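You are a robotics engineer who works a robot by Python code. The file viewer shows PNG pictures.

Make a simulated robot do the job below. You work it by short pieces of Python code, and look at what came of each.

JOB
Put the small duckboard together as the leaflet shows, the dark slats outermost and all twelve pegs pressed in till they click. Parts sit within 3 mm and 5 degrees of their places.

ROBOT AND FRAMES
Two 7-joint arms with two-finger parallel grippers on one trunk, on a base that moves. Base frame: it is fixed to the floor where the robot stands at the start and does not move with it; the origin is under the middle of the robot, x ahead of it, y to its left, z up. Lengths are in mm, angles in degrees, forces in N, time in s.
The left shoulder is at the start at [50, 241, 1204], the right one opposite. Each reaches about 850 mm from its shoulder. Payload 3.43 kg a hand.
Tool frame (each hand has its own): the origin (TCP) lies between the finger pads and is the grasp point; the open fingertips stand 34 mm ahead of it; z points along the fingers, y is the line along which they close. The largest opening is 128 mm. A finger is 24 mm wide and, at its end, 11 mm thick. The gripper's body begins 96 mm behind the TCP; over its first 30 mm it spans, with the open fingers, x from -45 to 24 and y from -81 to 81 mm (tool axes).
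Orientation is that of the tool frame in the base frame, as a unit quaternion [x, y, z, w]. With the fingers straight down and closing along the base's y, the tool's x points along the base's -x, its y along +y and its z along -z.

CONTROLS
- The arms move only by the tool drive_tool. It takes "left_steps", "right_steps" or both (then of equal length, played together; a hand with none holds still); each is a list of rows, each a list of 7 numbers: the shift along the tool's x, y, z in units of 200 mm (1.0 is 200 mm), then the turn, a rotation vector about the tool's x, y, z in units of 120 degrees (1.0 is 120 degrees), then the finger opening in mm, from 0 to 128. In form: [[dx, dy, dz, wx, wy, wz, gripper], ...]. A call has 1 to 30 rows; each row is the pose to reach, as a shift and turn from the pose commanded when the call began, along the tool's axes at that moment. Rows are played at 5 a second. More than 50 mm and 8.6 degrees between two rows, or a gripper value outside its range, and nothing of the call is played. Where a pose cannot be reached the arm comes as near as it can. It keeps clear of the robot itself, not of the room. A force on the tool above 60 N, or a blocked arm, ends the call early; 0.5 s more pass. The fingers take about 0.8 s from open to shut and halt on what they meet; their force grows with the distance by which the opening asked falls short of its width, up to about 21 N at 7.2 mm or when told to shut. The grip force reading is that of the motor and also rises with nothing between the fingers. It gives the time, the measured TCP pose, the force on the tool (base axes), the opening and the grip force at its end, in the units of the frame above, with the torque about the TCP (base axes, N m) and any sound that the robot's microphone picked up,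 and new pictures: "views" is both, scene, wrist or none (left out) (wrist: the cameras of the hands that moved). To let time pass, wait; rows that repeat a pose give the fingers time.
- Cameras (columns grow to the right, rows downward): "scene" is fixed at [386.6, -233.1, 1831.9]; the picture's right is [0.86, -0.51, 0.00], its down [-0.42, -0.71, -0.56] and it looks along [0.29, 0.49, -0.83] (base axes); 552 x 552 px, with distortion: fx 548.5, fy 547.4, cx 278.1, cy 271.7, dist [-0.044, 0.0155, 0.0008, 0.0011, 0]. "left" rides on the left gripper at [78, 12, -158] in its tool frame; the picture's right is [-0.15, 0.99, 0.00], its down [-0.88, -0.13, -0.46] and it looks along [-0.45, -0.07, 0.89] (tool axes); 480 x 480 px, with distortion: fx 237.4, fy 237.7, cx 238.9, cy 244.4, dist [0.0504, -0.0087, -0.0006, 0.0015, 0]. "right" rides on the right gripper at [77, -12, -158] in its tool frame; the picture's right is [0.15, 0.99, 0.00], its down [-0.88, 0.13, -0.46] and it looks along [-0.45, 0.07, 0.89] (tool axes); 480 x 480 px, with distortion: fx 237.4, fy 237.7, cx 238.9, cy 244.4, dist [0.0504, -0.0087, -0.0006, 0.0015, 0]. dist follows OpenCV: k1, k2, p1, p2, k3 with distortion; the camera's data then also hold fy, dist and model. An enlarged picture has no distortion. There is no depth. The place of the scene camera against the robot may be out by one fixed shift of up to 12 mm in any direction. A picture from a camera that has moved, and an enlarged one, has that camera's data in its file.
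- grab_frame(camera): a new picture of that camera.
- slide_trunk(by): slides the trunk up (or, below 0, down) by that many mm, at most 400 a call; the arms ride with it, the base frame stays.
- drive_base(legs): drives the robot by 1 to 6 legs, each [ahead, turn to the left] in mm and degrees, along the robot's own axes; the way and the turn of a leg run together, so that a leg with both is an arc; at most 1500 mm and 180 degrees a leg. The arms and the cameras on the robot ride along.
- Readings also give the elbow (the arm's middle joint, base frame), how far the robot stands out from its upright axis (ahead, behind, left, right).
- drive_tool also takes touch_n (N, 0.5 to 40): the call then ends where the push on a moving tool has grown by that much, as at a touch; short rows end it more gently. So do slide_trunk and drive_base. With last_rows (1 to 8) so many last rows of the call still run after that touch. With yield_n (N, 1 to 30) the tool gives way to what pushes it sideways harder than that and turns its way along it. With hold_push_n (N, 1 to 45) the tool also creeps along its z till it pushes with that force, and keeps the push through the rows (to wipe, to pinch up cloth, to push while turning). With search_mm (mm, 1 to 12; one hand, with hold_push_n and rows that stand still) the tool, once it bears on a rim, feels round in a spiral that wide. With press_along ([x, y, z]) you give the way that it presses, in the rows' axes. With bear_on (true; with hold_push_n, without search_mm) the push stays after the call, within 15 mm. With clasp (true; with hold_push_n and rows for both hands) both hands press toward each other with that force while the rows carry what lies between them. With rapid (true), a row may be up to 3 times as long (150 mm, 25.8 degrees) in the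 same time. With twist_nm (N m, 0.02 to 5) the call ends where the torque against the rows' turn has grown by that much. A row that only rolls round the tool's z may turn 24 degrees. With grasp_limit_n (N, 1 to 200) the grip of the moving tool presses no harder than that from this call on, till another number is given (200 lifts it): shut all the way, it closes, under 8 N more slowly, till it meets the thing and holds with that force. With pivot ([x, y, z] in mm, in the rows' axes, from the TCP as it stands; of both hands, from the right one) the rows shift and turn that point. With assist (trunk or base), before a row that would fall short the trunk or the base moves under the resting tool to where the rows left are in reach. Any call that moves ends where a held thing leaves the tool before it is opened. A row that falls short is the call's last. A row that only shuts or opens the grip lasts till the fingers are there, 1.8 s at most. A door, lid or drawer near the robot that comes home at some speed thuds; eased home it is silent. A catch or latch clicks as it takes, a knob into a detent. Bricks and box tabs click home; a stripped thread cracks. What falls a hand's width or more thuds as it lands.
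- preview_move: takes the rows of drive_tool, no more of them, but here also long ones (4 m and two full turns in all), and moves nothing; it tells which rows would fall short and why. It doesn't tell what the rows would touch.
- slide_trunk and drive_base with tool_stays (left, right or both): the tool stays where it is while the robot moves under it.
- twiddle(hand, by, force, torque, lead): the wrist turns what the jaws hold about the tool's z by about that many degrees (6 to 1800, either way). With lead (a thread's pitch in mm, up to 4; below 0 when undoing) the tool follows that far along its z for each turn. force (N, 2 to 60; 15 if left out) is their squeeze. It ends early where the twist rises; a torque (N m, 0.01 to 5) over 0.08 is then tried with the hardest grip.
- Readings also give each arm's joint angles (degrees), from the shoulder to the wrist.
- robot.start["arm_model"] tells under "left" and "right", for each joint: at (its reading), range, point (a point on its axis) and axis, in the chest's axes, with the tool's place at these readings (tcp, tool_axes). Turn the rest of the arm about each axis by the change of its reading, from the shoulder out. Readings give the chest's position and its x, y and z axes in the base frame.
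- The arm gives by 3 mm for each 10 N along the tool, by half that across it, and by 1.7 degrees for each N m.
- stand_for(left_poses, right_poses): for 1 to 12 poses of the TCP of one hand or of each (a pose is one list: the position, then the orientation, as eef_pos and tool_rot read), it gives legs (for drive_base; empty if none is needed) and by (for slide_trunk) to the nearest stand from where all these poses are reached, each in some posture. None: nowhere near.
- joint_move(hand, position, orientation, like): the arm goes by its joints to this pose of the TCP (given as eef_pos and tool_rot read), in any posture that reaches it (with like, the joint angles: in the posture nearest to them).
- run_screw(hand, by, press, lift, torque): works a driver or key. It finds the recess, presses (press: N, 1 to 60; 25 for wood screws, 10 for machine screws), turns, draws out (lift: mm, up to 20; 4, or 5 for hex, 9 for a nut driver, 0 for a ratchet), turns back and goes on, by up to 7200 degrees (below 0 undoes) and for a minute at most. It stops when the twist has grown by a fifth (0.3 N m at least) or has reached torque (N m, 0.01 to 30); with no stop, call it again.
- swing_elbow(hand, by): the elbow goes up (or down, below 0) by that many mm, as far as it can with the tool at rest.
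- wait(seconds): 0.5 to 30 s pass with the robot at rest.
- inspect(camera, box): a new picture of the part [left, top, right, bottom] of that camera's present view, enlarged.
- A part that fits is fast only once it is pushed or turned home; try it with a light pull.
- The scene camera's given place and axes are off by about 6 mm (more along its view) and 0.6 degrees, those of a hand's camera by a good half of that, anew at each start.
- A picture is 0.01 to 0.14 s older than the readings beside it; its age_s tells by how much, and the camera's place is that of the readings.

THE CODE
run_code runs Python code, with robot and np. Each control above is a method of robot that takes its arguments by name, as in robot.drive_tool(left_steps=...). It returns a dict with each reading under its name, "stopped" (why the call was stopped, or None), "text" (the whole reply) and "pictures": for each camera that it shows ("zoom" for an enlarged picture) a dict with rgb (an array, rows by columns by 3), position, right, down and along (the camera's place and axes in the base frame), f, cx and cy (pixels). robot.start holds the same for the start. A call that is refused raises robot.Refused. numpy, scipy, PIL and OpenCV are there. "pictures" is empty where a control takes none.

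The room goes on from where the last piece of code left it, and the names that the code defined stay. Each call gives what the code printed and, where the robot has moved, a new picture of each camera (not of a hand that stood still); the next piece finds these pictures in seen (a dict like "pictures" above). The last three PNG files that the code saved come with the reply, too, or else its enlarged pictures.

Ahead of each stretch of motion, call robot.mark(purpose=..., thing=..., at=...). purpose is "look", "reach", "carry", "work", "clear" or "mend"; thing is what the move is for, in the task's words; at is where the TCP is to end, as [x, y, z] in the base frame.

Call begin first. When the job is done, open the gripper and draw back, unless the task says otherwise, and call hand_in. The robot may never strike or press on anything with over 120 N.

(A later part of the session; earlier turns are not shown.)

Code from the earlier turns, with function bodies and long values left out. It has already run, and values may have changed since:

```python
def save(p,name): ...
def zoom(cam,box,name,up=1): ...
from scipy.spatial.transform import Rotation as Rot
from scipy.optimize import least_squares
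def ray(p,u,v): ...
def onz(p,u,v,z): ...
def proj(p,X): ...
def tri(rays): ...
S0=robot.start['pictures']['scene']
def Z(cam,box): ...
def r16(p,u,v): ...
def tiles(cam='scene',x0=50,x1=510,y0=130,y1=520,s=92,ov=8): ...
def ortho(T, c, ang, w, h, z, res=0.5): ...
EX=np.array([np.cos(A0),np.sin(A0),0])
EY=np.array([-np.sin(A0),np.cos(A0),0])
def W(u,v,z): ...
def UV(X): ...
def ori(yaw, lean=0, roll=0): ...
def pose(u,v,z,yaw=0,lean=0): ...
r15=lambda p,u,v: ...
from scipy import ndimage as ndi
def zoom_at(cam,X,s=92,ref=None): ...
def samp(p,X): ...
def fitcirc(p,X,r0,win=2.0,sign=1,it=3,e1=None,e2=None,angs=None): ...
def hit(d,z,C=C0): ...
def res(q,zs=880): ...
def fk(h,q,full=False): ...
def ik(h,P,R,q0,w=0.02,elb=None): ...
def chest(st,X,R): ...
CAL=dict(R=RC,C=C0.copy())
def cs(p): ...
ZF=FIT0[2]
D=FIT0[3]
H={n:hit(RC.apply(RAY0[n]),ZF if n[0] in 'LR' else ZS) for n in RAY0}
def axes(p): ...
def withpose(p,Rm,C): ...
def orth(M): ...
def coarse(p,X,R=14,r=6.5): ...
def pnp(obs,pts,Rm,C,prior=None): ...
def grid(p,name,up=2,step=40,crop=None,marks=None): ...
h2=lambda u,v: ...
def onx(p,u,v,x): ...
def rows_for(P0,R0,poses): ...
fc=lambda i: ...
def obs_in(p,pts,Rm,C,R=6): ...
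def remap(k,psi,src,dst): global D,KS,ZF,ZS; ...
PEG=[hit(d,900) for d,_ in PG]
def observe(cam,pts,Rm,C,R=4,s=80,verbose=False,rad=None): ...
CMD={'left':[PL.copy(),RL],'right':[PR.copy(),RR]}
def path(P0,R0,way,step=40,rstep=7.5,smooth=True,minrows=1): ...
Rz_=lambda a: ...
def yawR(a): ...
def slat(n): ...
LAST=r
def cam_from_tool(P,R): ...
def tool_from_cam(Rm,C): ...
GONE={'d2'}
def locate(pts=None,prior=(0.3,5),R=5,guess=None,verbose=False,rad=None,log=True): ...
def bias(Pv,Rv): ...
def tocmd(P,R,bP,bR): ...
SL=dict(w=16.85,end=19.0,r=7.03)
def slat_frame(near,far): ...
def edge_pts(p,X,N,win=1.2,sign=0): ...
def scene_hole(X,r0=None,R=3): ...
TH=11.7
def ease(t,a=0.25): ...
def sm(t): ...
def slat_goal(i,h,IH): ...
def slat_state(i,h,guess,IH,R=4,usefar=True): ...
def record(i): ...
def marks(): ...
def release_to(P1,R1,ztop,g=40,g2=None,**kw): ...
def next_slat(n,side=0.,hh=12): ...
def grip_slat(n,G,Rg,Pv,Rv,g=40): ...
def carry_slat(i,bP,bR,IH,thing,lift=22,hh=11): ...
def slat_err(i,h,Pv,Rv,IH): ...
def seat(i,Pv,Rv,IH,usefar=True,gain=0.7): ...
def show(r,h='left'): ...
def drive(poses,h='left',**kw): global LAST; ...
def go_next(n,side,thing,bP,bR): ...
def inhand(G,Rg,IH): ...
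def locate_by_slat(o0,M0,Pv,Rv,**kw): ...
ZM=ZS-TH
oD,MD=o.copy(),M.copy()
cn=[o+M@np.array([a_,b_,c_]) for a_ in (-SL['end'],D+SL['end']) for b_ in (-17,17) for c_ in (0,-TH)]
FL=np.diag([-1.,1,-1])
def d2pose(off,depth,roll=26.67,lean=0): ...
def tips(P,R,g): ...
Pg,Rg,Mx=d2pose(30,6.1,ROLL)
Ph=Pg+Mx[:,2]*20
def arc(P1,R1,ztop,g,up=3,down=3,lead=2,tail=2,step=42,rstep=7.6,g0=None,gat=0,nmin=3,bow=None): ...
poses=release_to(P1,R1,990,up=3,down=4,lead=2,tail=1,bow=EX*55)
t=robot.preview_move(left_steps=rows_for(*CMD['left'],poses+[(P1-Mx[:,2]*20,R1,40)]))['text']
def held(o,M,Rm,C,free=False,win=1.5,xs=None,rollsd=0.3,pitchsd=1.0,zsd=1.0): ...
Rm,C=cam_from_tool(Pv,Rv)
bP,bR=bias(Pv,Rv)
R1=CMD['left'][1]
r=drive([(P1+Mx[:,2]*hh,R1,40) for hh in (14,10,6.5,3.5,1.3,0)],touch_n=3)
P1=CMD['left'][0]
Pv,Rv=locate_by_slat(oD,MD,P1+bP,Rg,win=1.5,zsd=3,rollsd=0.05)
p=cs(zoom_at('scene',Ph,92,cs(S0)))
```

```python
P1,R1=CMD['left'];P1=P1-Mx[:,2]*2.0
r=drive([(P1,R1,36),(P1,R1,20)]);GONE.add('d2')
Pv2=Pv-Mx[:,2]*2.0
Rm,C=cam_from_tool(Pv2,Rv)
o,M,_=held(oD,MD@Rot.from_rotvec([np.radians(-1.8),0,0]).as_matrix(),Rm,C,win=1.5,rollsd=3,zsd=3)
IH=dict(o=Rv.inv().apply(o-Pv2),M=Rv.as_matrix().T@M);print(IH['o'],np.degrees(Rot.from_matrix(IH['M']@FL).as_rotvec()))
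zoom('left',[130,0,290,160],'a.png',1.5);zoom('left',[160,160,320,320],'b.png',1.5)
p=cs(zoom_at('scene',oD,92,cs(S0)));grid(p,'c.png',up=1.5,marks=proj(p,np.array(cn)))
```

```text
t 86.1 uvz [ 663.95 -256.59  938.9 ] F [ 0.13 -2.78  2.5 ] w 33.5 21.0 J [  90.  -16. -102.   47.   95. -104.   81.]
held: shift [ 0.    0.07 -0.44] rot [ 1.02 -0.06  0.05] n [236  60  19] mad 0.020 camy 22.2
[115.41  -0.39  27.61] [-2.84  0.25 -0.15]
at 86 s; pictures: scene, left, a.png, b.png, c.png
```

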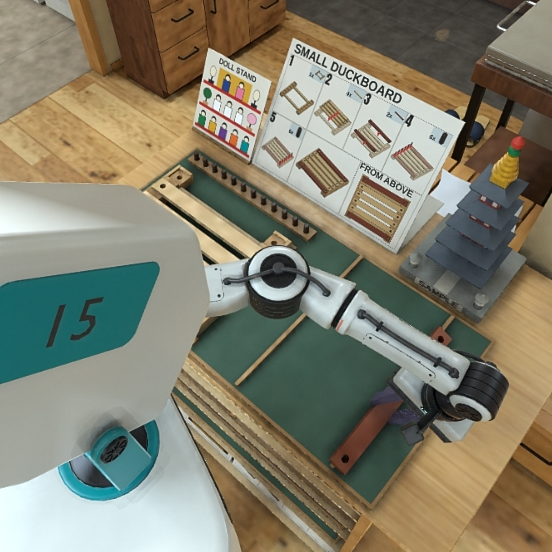

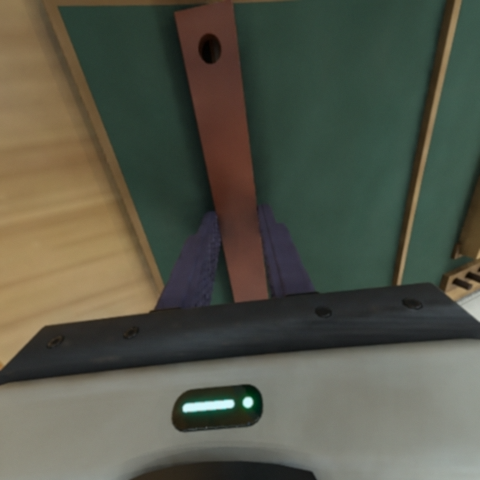

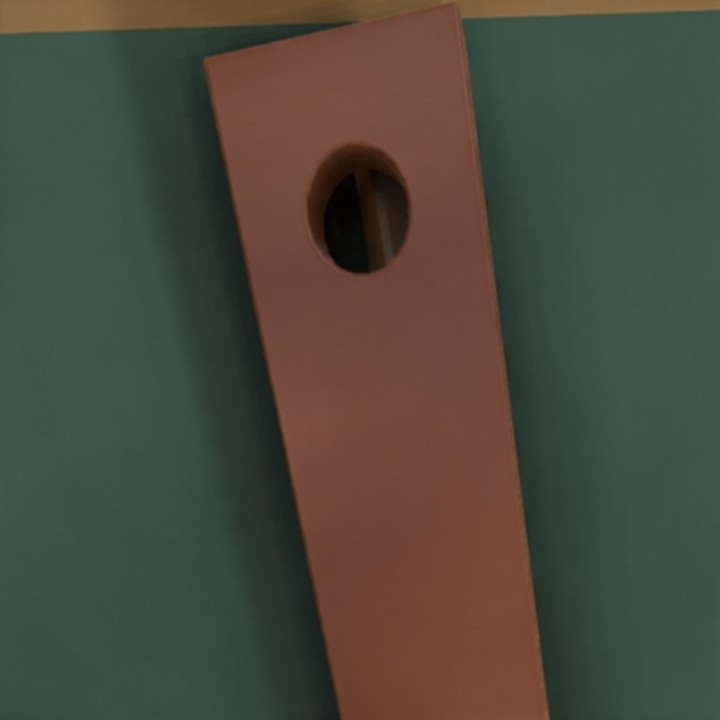

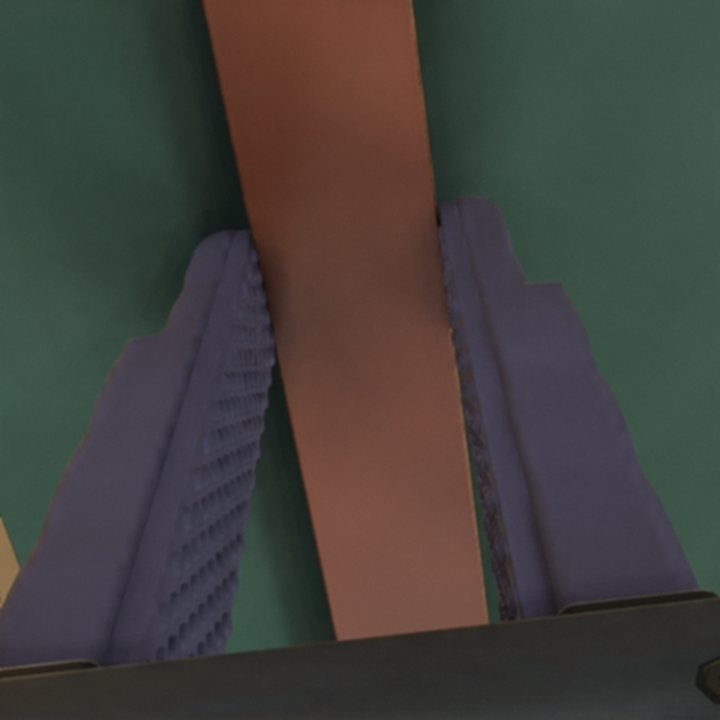

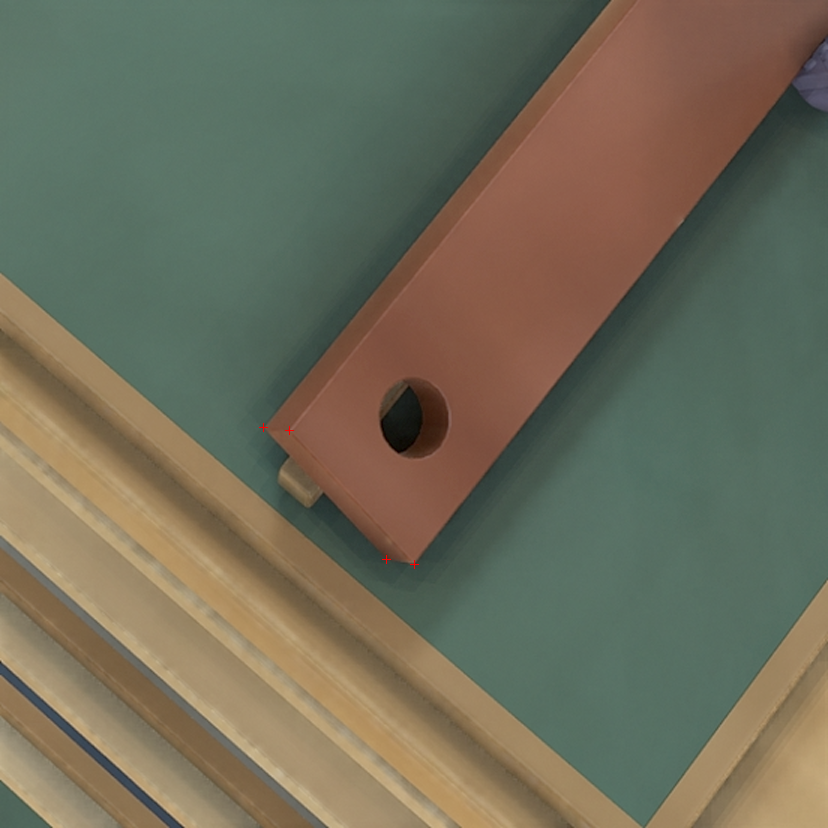

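```python
bPf,bRf=W(-0.5,0.3,0),Rot.from_rotvec(np.radians(W(0.25,0.05,-0.1)))
Pg,Rg,og,Mg=slat_goal(5,12,IH);P1,R1=tocmd(Pg,Rg,bPf,bRf)
base_=arc(P1,R1,P1[2]+22,20,up=4,down=4,lead=2,tail=1)
P0,R0=CMD['left']
# split the turn into a yaw and an early levelling roll
x0,x1=R0.apply([1,0,0]),R1.apply([1,0,0]);dy=np.degrees(np.arctan2(x1[1],x1[0])-np.arctan2(x0[1],x0[0]));dy=(dy+180)%360-180
Rl=(Rz_(dy)*R0).inv()*R1
poses=[]
for k,(P,R,g) in enumerate(base_):
    w=np.linalg.norm((P-P0)[:2])/np.linalg.norm((P1-P0)[:2])
    poses.append((P,Rz_(dy*w)*R0*Rot.from_rotvec(Rl.as_rotvec()*sm((k-1)/10)),20))
cs_=np.array([IH['o']+IH['M']@np.array([a_,b_,c_]) for a_ in (-19,D+19) for b_ in (-17,17) for c_ in (0,-TH)])
print(dy,len(poses),[(round(UV(P+R.apply(cs_))[:,0].max()),round((P+R.apply(cs_))[:,2].min())) for P,R,g in poses])
t=robot.preview_move(left_steps=rows_for(*CMD['left'],poses))['text'];print(t);assert t.startswith('every')
robot.mark(purpose='carry',thing='second dark slat',at=list(P1-[0,0,12]))
r=drive(poses)
Rm,C=cam_from_tool(Pg,Rg)
o,M,_=held(Pg+Rg.apply(IH['o']),Rg.as_matrix()@IH['M'],Rm,C,win=1.5,rollsd=3,zsd=3)
IH=dict(o=Rg.inv().apply(o-Pg),M=Rg.as_matrix().T@M);print(IH['o'],np.degrees(Rot.from_matrix(IH['M']@FL).as_rotvec()))
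Pv,Rv,IH=slat_state(5,12,(Pg,Rg),IH)
zoom('left',[130,0,290,160],'a.png',1.5);zoom('scene',[225,190,317,282],'b.png',1.5)
```

```text
-90.10344377346257 22 [(859, 902), (859, 920), (861, 938), (865, 946), (871, 946), (878, 947), (885, 947), (889, 948), (891, 948), (890, 949), (887, 950), (883, 950), (877, 950), (870, 950), (861, 950), (851, 950), (842, 950), (833, 950), (827, 946), (824, 939), (825, 931), (825, 928)]
every row is in reach
t 91.0 uvz [807.93 312.77 966.2 ] F [ 0.51  0.25 -0.7 ] w 33.5 20.6 J [ 88.  79. -88.  79.  91. -93. -71.]
held: shift [-0.05  0.09 -0.22] rot [-0.31 -0.29 -0.02] n [236  60  19] mad 0.019 camy 21.0
[115.45  -0.28  27.83] [-2.54 -0.04 -0.12]
held: shift [-0.  0.  0.] rot [-0.01  0.    0.  ] n [236  60  19] mad 0.019 camy 20.9
['PL4', 'PL3', 'PL2'] far maxres 0.05 near err [ 0.61  0.36 -1.3 ] far err [ 0.75  0.36 -0.93] roll -0.32
 vis-cmd [ 0.11  0.51 -1.51] [ 0.46  0.05 -0.05]
at 91 s; pictures: scene, left, a.png, b.png
```

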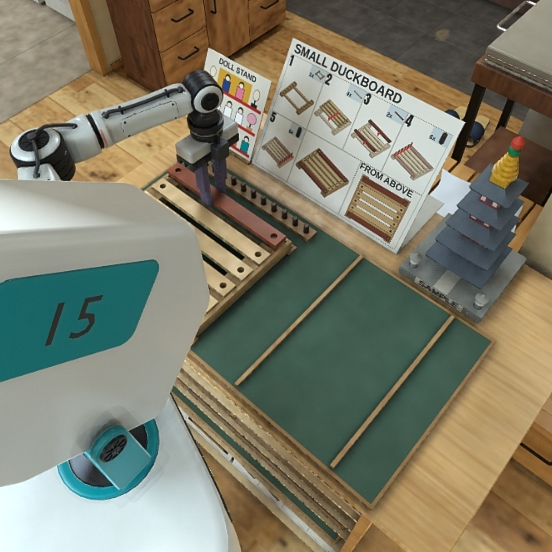

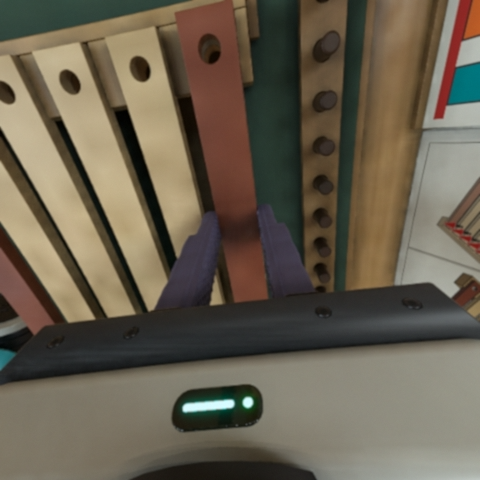

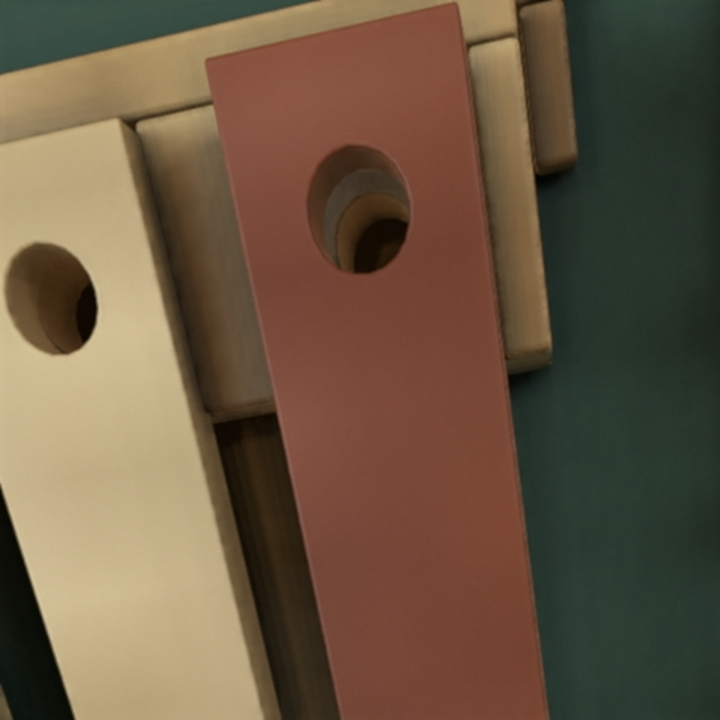

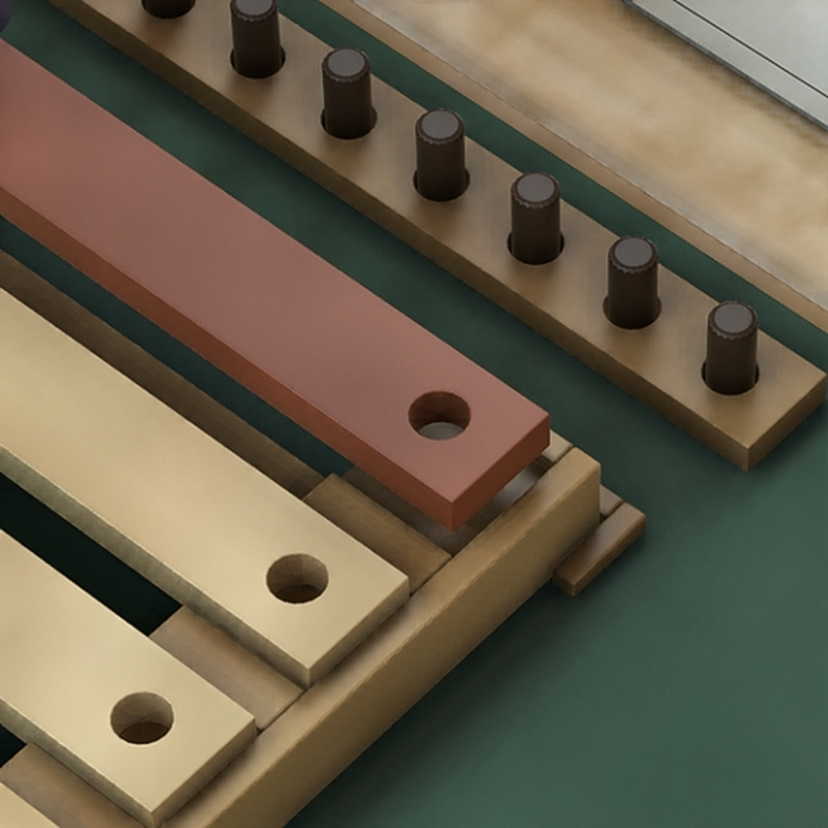

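```python
ok,Pv,Rv,IH=seat(5,Pv,Rv,IH,gain=0.9);print(ok)
zoom('left',[130,0,290,160],'a.png',1.5);zoom('scene',[225,190,317,282],'b.png',1.5)
```

```text
t 91.8 uvz [807.64 314.44 963.4 ] F [-0.16 -0.16 -0.4 ] w 33.5 20.7 J [ 88.  79. -88.  79.  91. -92. -72.]
held: shift [-0.02 -0.01 -0.07] rot [ 0.2   0.05 -0.01] n [236  60  19] mad 0.021 camy 21.6
['PL4', 'PL3'] far maxres 0.01 near err [-0.43  0.33  0.29] far err [-0.89  0.34  0.21] roll 0.16
 vis-cmd [-0.53  0.8  -1.08] [ 0.43  0.09 -0.13]
t 93.5 uvz [808.94 312.96 959.8 ] F [-0.32  0.63  0.6 ] w 33.5 21.2 J [ 87.  78. -88.  79.  91. -91. -72.] stopped in row 6 (left hand): the force on the tool changed by as much as was asked; the commanded pose now lies on the row's line, as far along as the tool got
held: shift [-0.05 -0.   -0.94] rot [-0.29 -0.51  0.01] n [236  60  19] mad 0.018 camy 20.8
['PL4', 'PL3'] far maxres 0.05 near err [ 0.65 -1.4   0.12] far err [ 0.5  -1.37  4.3 ] roll -0.22
 vis-cmd [ 0.01 -0.49 -2.16] [ 0.11  0.02 -0.17]
False
at 94 s; pictures: scene, left, a.png, b.png
```

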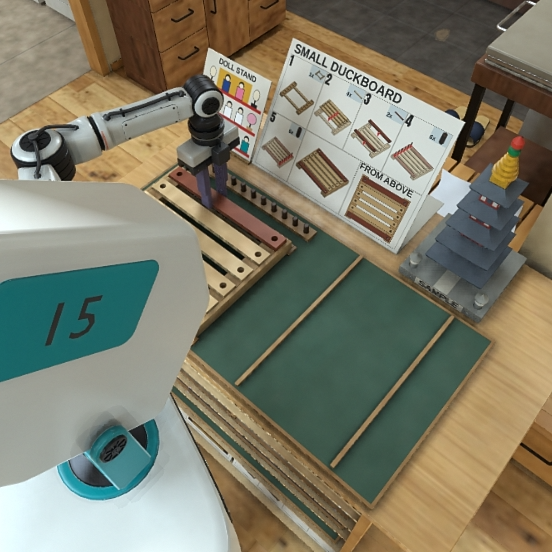

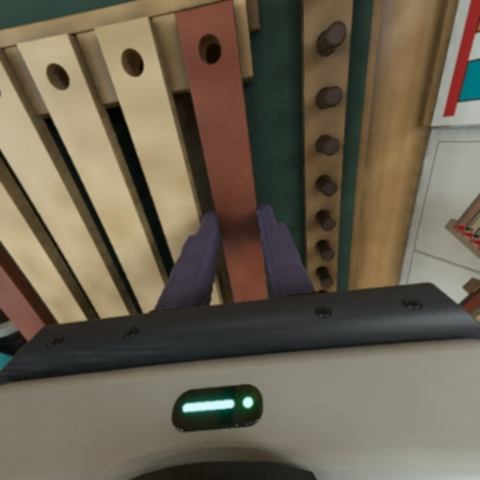

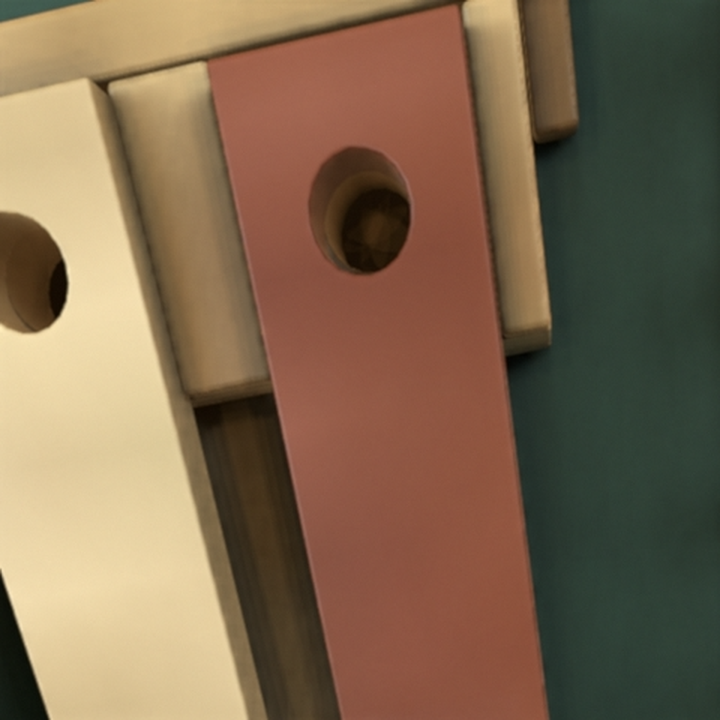

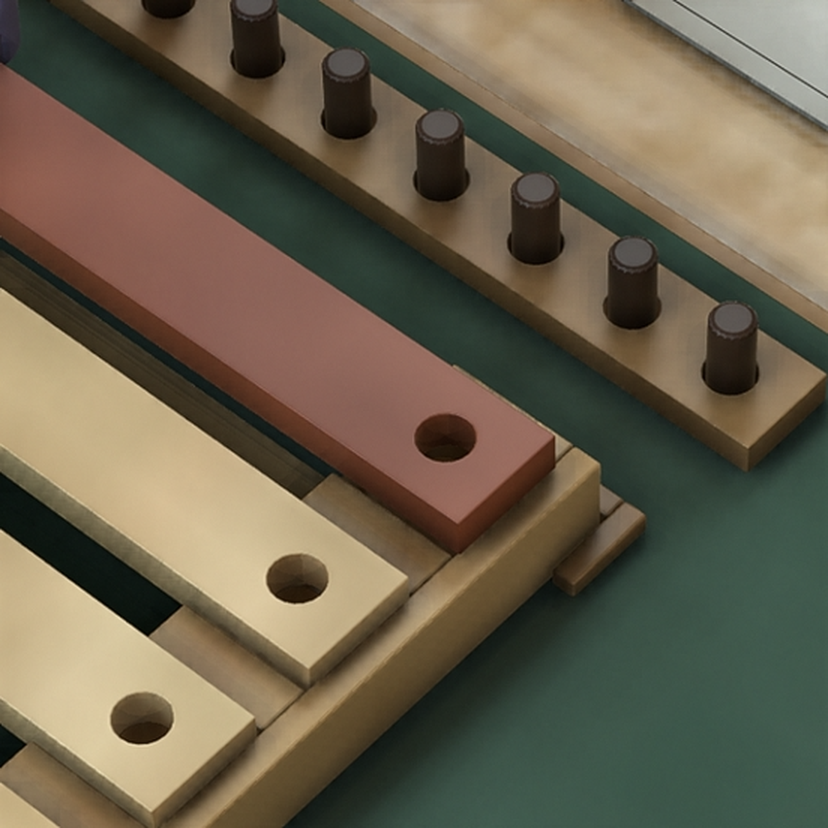

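```python
P0,R0=CMD['left']
robot.mark(purpose='work',thing='second dark slat, into its right pocket',at=list(P0+W(-0.3,1.5,-2)))
r=drive([(P0+W(-0.15,0.9,0),R0,20),(P0+W(-0.3,1.6,-0.2),R0,20),(P0+W(-0.3,1.6,-1.0),R0,20),(P0+W(-0.3,1.6,-2.0),R0,20)],touch_n=6)
Pv,Rv,IH=slat_state(5,0,(Pv+W(-0.3,1.5,-1),Rv),IH)
zoom('left',[130,0,290,160],'a.png',1.5);zoom('scene',[225,190,317,282],'b.png',1.5)
```

```text
t 94.5 uvz [808.81 312.89 958.2 ] F [-0.44 -0.38  0.8 ] w 33.5 21.0 J [ 87.  78. -88.  79.  90. -91. -71.]
held: shift [ 0.   -0.01 -0.15] rot [-0.05 -0.07  0.01] n [236  60  19] mad 0.020 camy 20.7
['PL4', 'PL3'] far maxres 0.06 near err [ 0.5   0.57 -0.64] far err [0.86 0.58 1.64] roll -0.44
 vis-cmd [ 0.43 -0.34 -1.66] [ 0.56  0.18 -0.08]
at 95 s; pictures: scene, a.png, b.png
```

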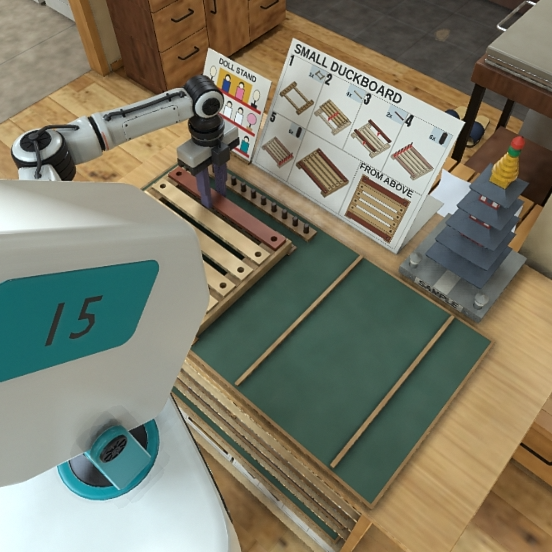

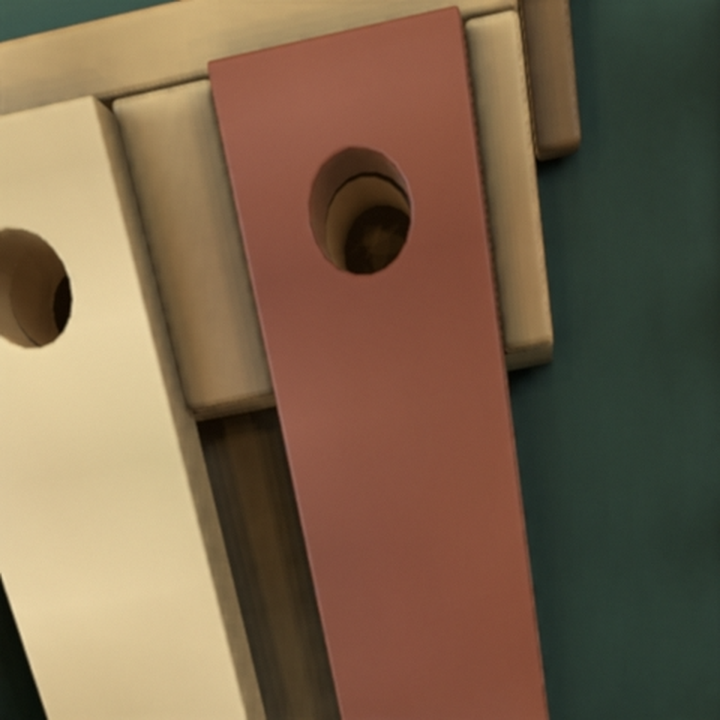

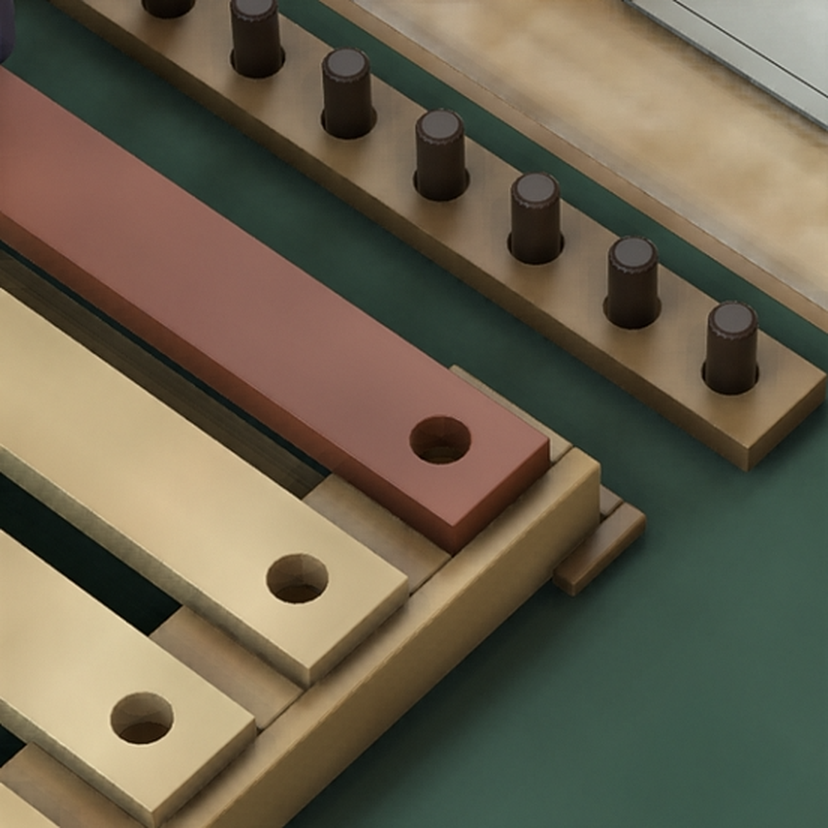

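```python
Sc=cs(S0)
for nm,bt,tp in [('doll L',(193,128),(209,49)),('doll R',(251,163),(271,81)),('leaf L',(253,163),(293,39)),('leaf R',(398,252),(463,123))]:
    B=onz(Sc,*bt,ZM-8);o_,d_=ray(Sc,*tp);T_=o_+d_*((B-o_)@EY)/(d_@EY);print(nm,UV(B),UV(T_))
Rm,C=cam_from_tool(Pv,Rv)
base=withpose(robot.grab_frame(camera='left')['pictures']['left'],Rm,C)
def fit_top(p,X,R=0):
    # peg top: outer outline of the flat face, colour edges
    X=np.array(X,float);r=4.5
    for wn in (2.0,0.9,0.6):
        th=np.radians(np.arange(0,360,6));N=np.cos(th)[:,None]*EX+np.sin(th)[:,None]*EY
        rr=np.arange(-wn,wn+.001,0.04);I=samp(p,X+N[:,None,:]*(r+rr)[None,:,None]).mean(-1)
        Gd=-ndi.gaussian_filter1d(I,4,axis=1,order=1,mode='nearest');j=Gd.argmax(1);ok=(j>0)&(j<len(rr)-1)
        Pp=np.stack([np.cos(th),np.sin(th)],1)*(r+rr[j])[:,None]
        s_=least_squares(lambda q:np.r_[np.linalg.norm(Pp[ok]-q[:2],axis=1)-q[2],(q[2]-4.5)*2],[0,0,r],loss='cauchy',f_scale=0.15)
        X=X+EX*s_.x[0]+EY*s_.x[1];r=s_.x[2]
    return X,r,np.median(np.abs(s_.fun))
for i in range(1,7):
    p=withpose(zoom_at('left',PEG[i],80,base),Rm,C);X,rr,e=fit_top(p,PEG[i])
    T_,ee=tri([(C,(X-C)/np.linalg.norm(X-C)),(CAL['C'],(PEG[i]-CAL['C'])/np.linalg.norm(PEG[i]-CAL['C']))]);print(i,UV(X-PEG[i]),round(rr,2),round(e,2),UV(T_-PEG[i]),np.round(ee,2))
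    if i==2: grid(p,'a.png',up=2,marks=proj(p,np.array([PEG[i],X])))
```

```text
doll L [967.89 557.43 886.17] [1055.43  557.43 1069.59]
doll R [970.18 356.7  886.17] [1050.38  356.7  1076.29]
leaf L [973.3  352.98 886.17] [1120.47  352.98 1146.24]
leaf R [975.56 -64.99 886.17] [1115.04  -64.99 1147.17]
1 [-0.14  0.5   0.  ] 4.39 0.04 [ 0.17  0.51 -0.53] [0.18 0.18]
2 [-0.19  0.87  0.  ] 4.45 0.03 [ 0.31  0.77 -0.89] [0.26 0.26]
3 [-0.28  1.04  0.  ] 4.53 0.04 [ 0.28  0.76 -0.94] [0.31 0.31]
4 [-0.26  1.15  0.  ] 4.54 0.04 [ 0.3   0.72 -0.96] [0.29 0.29]
5 [-0.39  1.49  0.  ] 4.58 0.05 [ 0.29  0.78 -1.1 ] [0.38 0.38]
6 [-0.31  1.72  0.  ] 4.49 0.04 [ 0.36  0.78 -1.17] [0.35 0.35]
at 95 s; pictures: a.png
```

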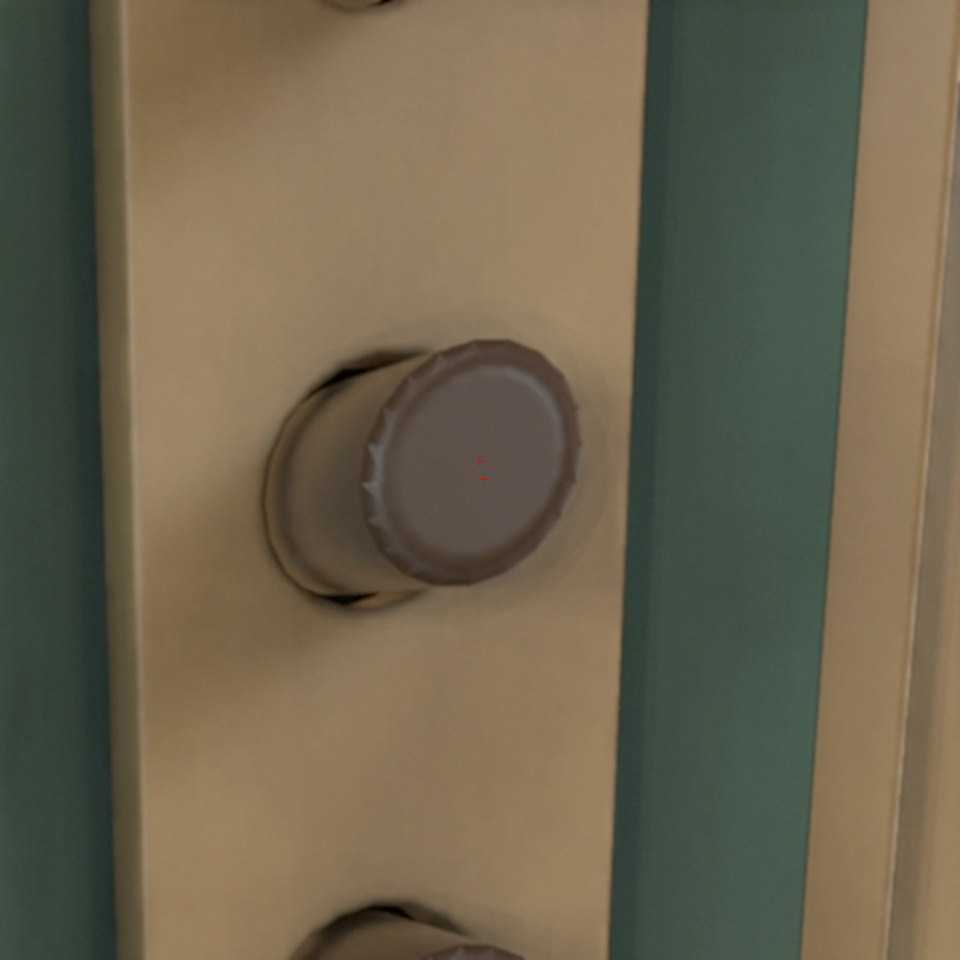

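```python
for i in range(12): PEG[i]=hit(PEG[i]-CAL['C'],924.5,CAL['C'])+W(0.4,0.8,0)
GONE.update({'L5','R5'})
PLEN=924.5-ZM;PD=9.0
YAW=np.degrees(np.arctan2(*(H['R0']-H['L0'])[[1,0]]));RP=yawR(YAW);print(YAW,PLEN)
BR=Rot.from_rotvec(np.radians(W(0.3,0.05,-0.1)))
Pg=PEG[5]+[0,0,34-PD];P1,R1=tocmd(Pg,RP,W(-0.3,0,-1.0),BR)
P0,R0=CMD['left']
poses=[(P0,R0,40)]+arc(P1,R1,980,26,g0=40,gat=3,up=3,down=4,lead=2,tail=3,nmin=4)
for p in poses: print(UV(p[0]),p[2])
t=robot.preview_move(left_steps=rows_for(*CMD['left'],poses))['text'];print(t);assert t.startswith('every')
robot.mark(purpose='reach',thing='peg 1',at=list(Pg))
r=drive(poses)
record(5);record(4)
zoom('left',[160,130,320,290],'a.png',1.5);zoom('scene',[205,160,297,252],'b.png',1.5)
```

```text
-72.0862773634747 30.333723609074127
[808.07 314.48 957.8 ] 40
[808.07 314.48 963.56] 40
[808.07 314.48 974.24] 40
[820.63 311.84 980.  ] 40
[845.76 306.55 980.  ] 26
[870.89 301.26 980.  ] 26
[883.46 298.61 975.39] 26
[883.46 298.61 965.25] 26
[883.46 298.61 955.11] 26
[883.46 298.61 950.5 ] 26
every row is in reach
t 97.2 uvz [882.92 299.31 948.7 ] F [ 0.32 -0.32 -0.6 ] w 26.1 0.0 J [ 85.  65. -85.  59.  88. -89. -78.]
slat 5 L [0.57 0.39] 7.07 0.05 True
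slat 5 R [0.04 0.31] 7.14 0.05 True
slat 4 L [-0.5  -0.36] 7.05 0.05 True
slat 4 R [-0.52 -0.38] 7.08 0.05 True
at 97 s; pictures: scene, left, a.png, b.png
```

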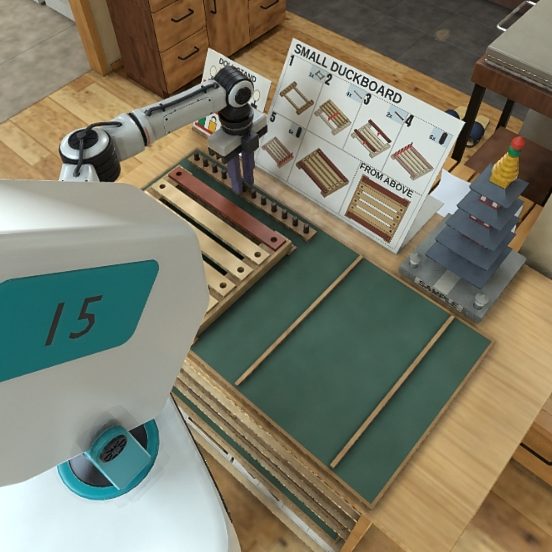

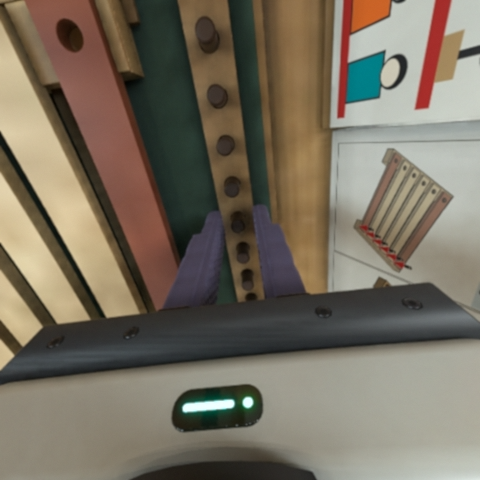

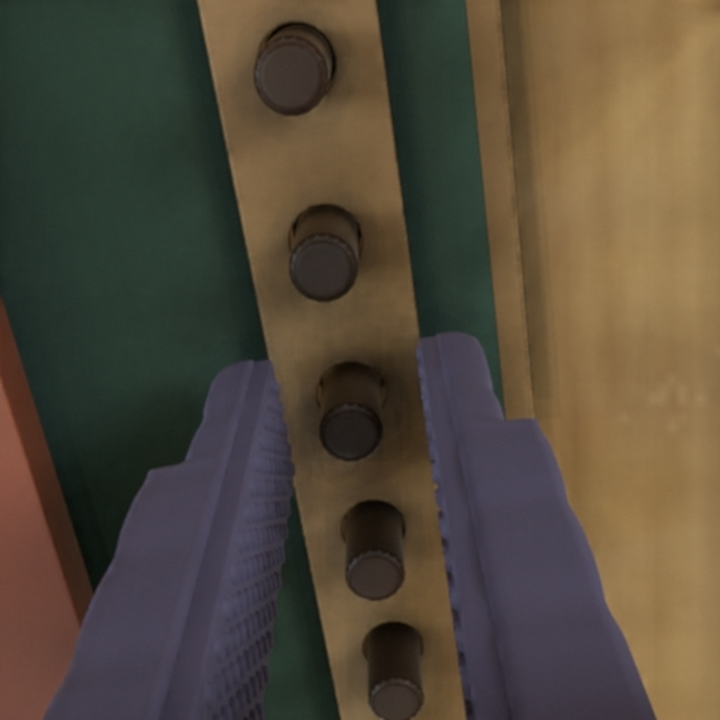

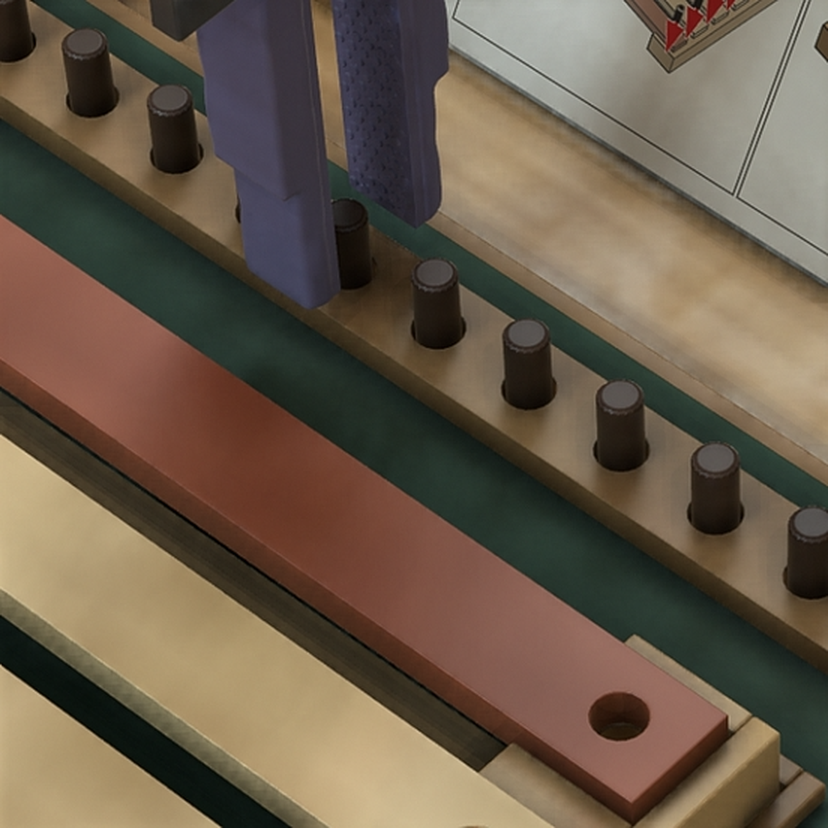

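```python
LEFT=set(range(12))
def peg_locate(guess,extra=None,prior=(0.25,5),verbose=False,skip=()):
    R0,C0_=cam_from_tool(*guess)
    base=withpose(robot.grab_frame(camera='left')['pictures']['left'],R0,C0_)
    pts={n:X for n,X in H.items() if n[0]=='P' and n not in USED and n not in skip}
    pts={n:X for n,X in pts.items() if proj(base,X)[0][1]<300}
    obs,b=observe('left',pts,R0,C0_,R=4,verbose=verbose)
    for i in sorted(LEFT):
        u,v=proj(base,PEG[i])[0]
        if not(15<u<465 and 15<v<275) or i in skip: continue
        L=guess[1].inv().apply(PEG[i]-guess[0])
        p=withpose(zoom_at('left',PEG[i],80,base),R0,C0_)
        try: X,rr,e=fit_top(p,PEG[i])
        except Exception: continue
        ok=abs(rr-4.5)<0.25 and e<0.09
        if verbose: print('peg',i,UV(X-PEG[i])[:2],round(rr,2),round(e,2),ok)
        if ok: d=R0.T@(X-C0_);obs['g%d'%i]=d/np.linalg.norm(d);pts['g%d'%i]=PEG[i]
    Rm,C,e,sd=pnp(obs,pts,R0,C0_,prior=prior);P,Rt=tool_from_cam(Rm,C)
    print('n',list(obs),'maxres %.2f'%max([np.abs(v).max() for v in e.values()]+[0]),'sd',sd[3:],'vis-cmd',UV(P-CMD['left'][0]),UV(np.degrees((Rt*CMD['left'][1].inv()).as_rotvec())),'vis-read',UV(P-np.array(LAST['left_eef_pos'])))
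    return P,Rt
USED=set()
Pv,Rv=peg_locate((Pg,RP),verbose=True)
print('peg top in tool',Rv.inv().apply(PEG[5]-Pv))
zoom('left',[200,185,280,265],'a.png',1.8)
```

```text
PL5 [-1.22  0.22] 7.23 0.05 0.81 True
peg 1 [-1.05 -0.59] 4.67 0.06 True
peg 2 [-1.03 -0.71] 4.65 0.05 True
peg 3 [-0.14  0.02] 5.89 0.14 False
peg 4 [-0.86 -0.72] 5.16 0.14 False
peg 5 [-0.81 -0.8 ] 5.19 0.14 False
peg 6 [-0.79 -0.93] 5.27 0.1 False
n ['PL5', 'g1', 'g2'] maxres 0.24 sd [0.52 0.75 0.34] vis-cmd [ 1.49  0.77 -1.13] [ 0.16 -0.27  0.39] vis-read [2.03 0.08 0.67]
peg top in tool [-0.71 -1.93 24.86]
at 97 s; pictures: a.png
```

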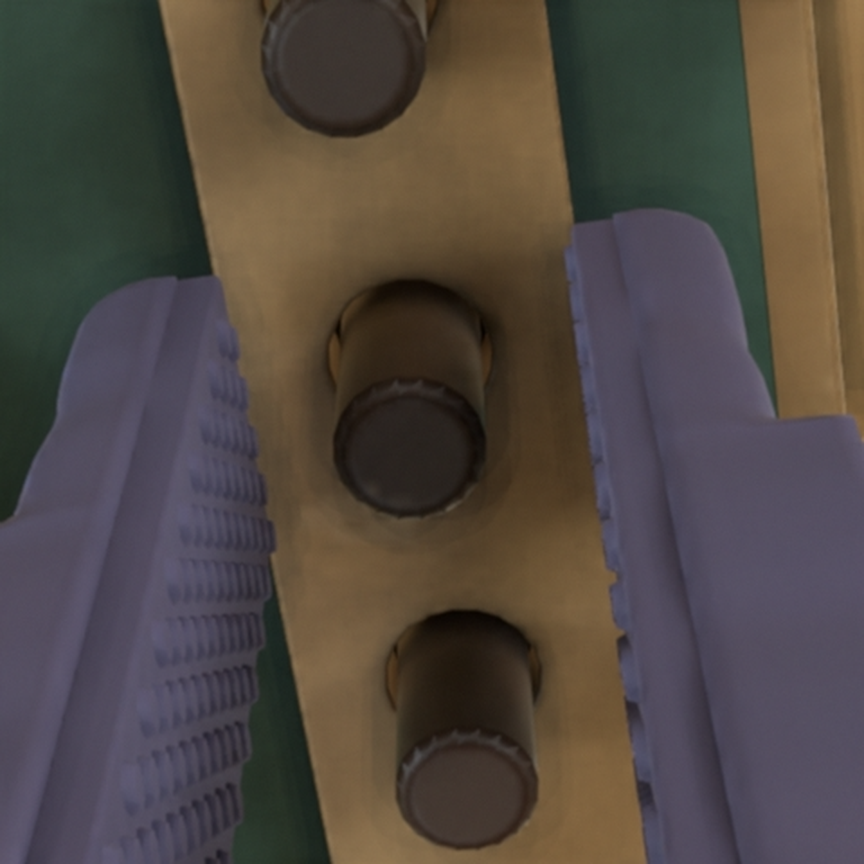

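```python
PRAD=5.75;CH=1.2
def fit_peg(p,X,win=2.4,half=88):
    X=np.array(X,float)-[0,0,CH];d=X-p['position'];az=np.arctan2(d@EY,d@EX);r=PRAD
    if np.linalg.norm(d[:2])/abs(d[2])<0.04: half=180
    for wn in (win,0.8,0.6):
        th=az+np.radians(np.arange(-half,half+1,4));N=np.cos(th)[:,None]*EX+np.sin(th)[:,None]*EY
        rr=np.arange(-wn,wn+.001,0.04);I=samp(p,X+N[:,None,:]*(r+rr)[None,:,None]);I=I[...,0]*0.7+I[...,1]*0.8-I[...,2]*0.5
        Gd=ndi.gaussian_filter1d(I,4,axis=1,order=1,mode='nearest');j=Gd.argmax(1);ok=(j>0)&(j<len(rr)-1)
        Pp=np.stack([np.cos(th),np.sin(th)],1)*(r+rr[j])[:,None]
        s_=least_squares(lambda q:np.r_[np.linalg.norm(Pp[ok]-q[:2],axis=1)-q[2],(q[2]-PRAD)*0.5],[0,0,r],loss='cauchy',f_scale=0.15)
        X=X+EX*s_.x[0]+EY*s_.x[1];r=s_.x[2]
    return X,r,np.median(np.abs(s_.fun))
def peg_locate(guess,prior=(0.25,5),verbose=False,skip=()):
    R0,C0_=cam_from_tool(*guess)
    base=withpose(robot.grab_frame(camera='left')['pictures']['left'],R0,C0_)
    pts={n:X for n,X in H.items() if n[0]=='P' and n not in USED and n not in skip}
    pts={n:X for n,X in pts.items() if proj(base,X)[0][1]<300}
    obs,b=observe('left',pts,R0,C0_,R=4,verbose=verbose)
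    for i in sorted(LEFT):
        u,v=proj(base,PEG[i])[0]
        if not(15<u<465 and 15<v<275) or i in skip: continue
        p=withpose(zoom_at('left',PEG[i],80,base),R0,C0_)
        try: X,rr,e=fit_peg(p,PEG[i])
        except Exception: continue
        ok=abs(rr-PRAD)<0.3 and e<0.09
        if verbose: print('peg',i,UV(X-PEG[i])[:2],round(rr,2),round(e,2),ok)
        if ok: d=R0.T@(X-C0_);obs['g%d'%i]=d/np.linalg.norm(d);pts['g%d'%i]=PEG[i]-[0,0,CH]
    Rm,C,e,sd=pnp(obs,pts,R0,C0_,prior=prior);P,Rt=tool_from_cam(Rm,C)
    print('n',list(obs),'maxres %.2f'%max([np.abs(v).max() for v in e.values()]+[0]),'sd',sd[3:],'vis-cmd',UV(P-CMD['left'][0]),UV(np.degrees((Rt*CMD['left'][1].inv()).as_rotvec())),'vis-read',UV(P-np.array(LAST['left_eef_pos'])))
    if verbose:print(e)
    return P,Rt
Pv,Rv=peg_locate((Pg,RP),verbose=True)
print('peg top in tool',Rv.inv().apply(PEG[5]-Pv))
save(seen['left'],'a.png')
```

```text
PL5 [-1.21  0.22] 7.23 0.05 0.81 True
peg 1 [-1.08 -0.52] 6.0 0.03 True
peg 2 [-1.   -0.75] 6.03 0.04 True
peg 3 [-1.   -1.01] 6.02 0.03 True
peg 4 [-0.88 -1.38] 6.0 0.04 True
peg 5 [-0.89 -1.44] 5.91 0.04 True
peg 6 [-0.83 -1.76] 5.94 0.04 True
n ['PL5', 'g1', 'g2', 'g3', 'g4', 'g5', 'g6'] maxres 1.51 sd [0.27 0.29 0.1 ] vis-cmd [ 0.48  0.84 -2.49] [ 0.36 -0.05 -0.12] vis-read [ 1.02  0.14 -0.69]
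{'PL5': array([-0.09,  1.51]), 'g1': array([ 0.2 , -0.06]), 'g2': array([ 0.07, -0.02]), 'g3': array([ 0.06, -0.06]), 'g4': array([-0.11, -0.18]), 'g5': array([-0.04,  0.07]), 'g6': array([-0.1 ,  0.02])}
peg top in tool [-0.87 -0.81 23.5 ]
at 97 s; pictures: a.png
```

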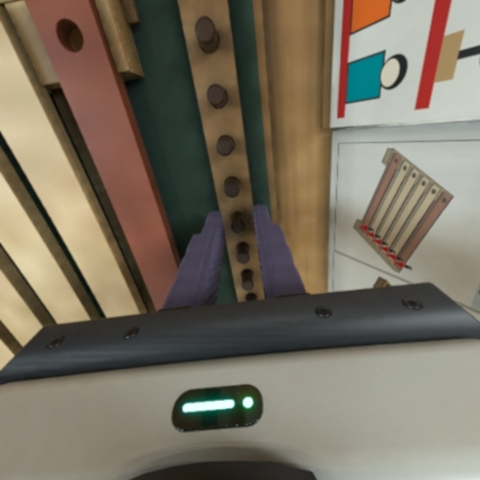

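```python
PRAD=6.0
top=Rv.inv().apply(PEG[5]-Pv)
for i in range(12): PEG[i]=PEG[i]-W(0.4,0.8,0)
Pv=Pv-W(0.4,0.8,0)
def hole(n):
    Xs=H.get('P'+n,H[n]+[0,0,TH]);X=(Xs+H[n])/2;X[2]=ZF+TH;return X
def carry_peg(i,n,top,bP,thing,bow=None,Rtool=None):
    P0,R0=CMD['left'];Pc=P0+R0.apply([0,np.clip(top[1],-2,2),0])
    robot.mark(purpose='reach',thing=thing,at=list(Pc))
    r=drive([(Pc,R0,0)]);LEFT.discard(i)
    assert 9.5<r['left_width']<13
    bot=np.array([top[0],0,top[2]+PLEN]);Rt=Rtool or RP
    Pg=hole(n)+[0,0,5]-Rt.apply(bot);P1,R1=tocmd(Pg,Rt,bP,BR)
    poses=arc(P1,R1,P1[2]+10,0,up=4,down=3,lead=3,tail=1,nmin=4,bow=bow)
    t=robot.preview_move(left_steps=rows_for(*CMD['left'],poses))['text'];assert t.startswith('every'),t
    robot.mark(purpose='carry',thing=thing,at=list(P1-[0,0,24]))
    r=drive(poses);assert not r['stopped']
    return Pg,bot
Pg,bot=carry_peg(5,'L5',top,W(0,0,-1),'peg 1')
Pv,Rv=peg_locate((Pg,RP),verbose=True,skip=('PL5',))
print('peg bottom vs hole',UV(Pv+Rv.apply(bot)-hole('L5')))
Rm,C=cam_from_tool(Pv,Rv);p=withpose(Z('left',[195,170,275,250]),Rm,C)
th=np.radians(np.arange(0,360,30));ring=np.stack([np.cos(th),np.sin(th),0*th],1)
grid(p,'a.png',up=2,marks=proj(p,np.r_[Pv+Rv.apply(bot-[0,0,CH]+ring*6),Pv+Rv.apply(bot-[0,0,PLEN-CH]+ring*6),H['PL5']+ring*7.03]))
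zoom('scene',[140,130,232,222],'b.png',1.5)
```

```text
t 97.9 uvz [882.92 299.31 948.6 ] F [ 0.38 -0.13 -0.2 ] w 11.0 21.1 J [ 85.  65. -85.  59.  88. -89. -78.]
t 100.1 uvz [807.73 429.71 985.9 ] F [ 0.   0.  -0.7] w 10.9 20.7 J [ 88.  83. -84.  64.  88. -93. -91.]
PL4 [-1.41 -0.17] 7.1 0.05 1.1 True
PL3 [-1.8  -0.28] 7.13 0.05 1.06 True
PL2 [-2.23 -0.34] 7.14 0.05 1.03 True
PL1 [-1.89 -0.37] 7.18 0.05 0.94 True
peg 0 [-1.01 -0.02] 6.01 0.03 True
peg 1 [-1.01  0.  ] 6.01 0.04 True
peg 2 [-0.95 -0.02] 5.98 0.04 True
peg 3 [-0.9 -0.2] 5.93 0.04 True
n ['PL4', 'PL3', 'PL2', 'PL1', 'g0', 'g1', 'g2', 'g3'] maxres 0.32 sd [0.17 0.35 0.19] vis-cmd [ 1.33 -0.02 -1.94] [ 0.11  0.1  -0.2 ] vis-read [1.33 0.51 0.07]
{'PL4': array([-0.12,  0.05]), 'PL3': array([ 0.06, -0.02]), 'PL2': array([ 0.32, -0.05]), 'PL1': array([-0.11,  0.04]), 'g0': array([ 0.  , -0.11]), 'g1': array([0.03, 0.03]), 'g2': array([-0.01,  0.08]), 'g3': array([-0.03, -0.02])}
peg bottom vs hole [ 1.28 -0.19  4.06]
at 100 s; pictures: scene, left, a.png, b.png
```

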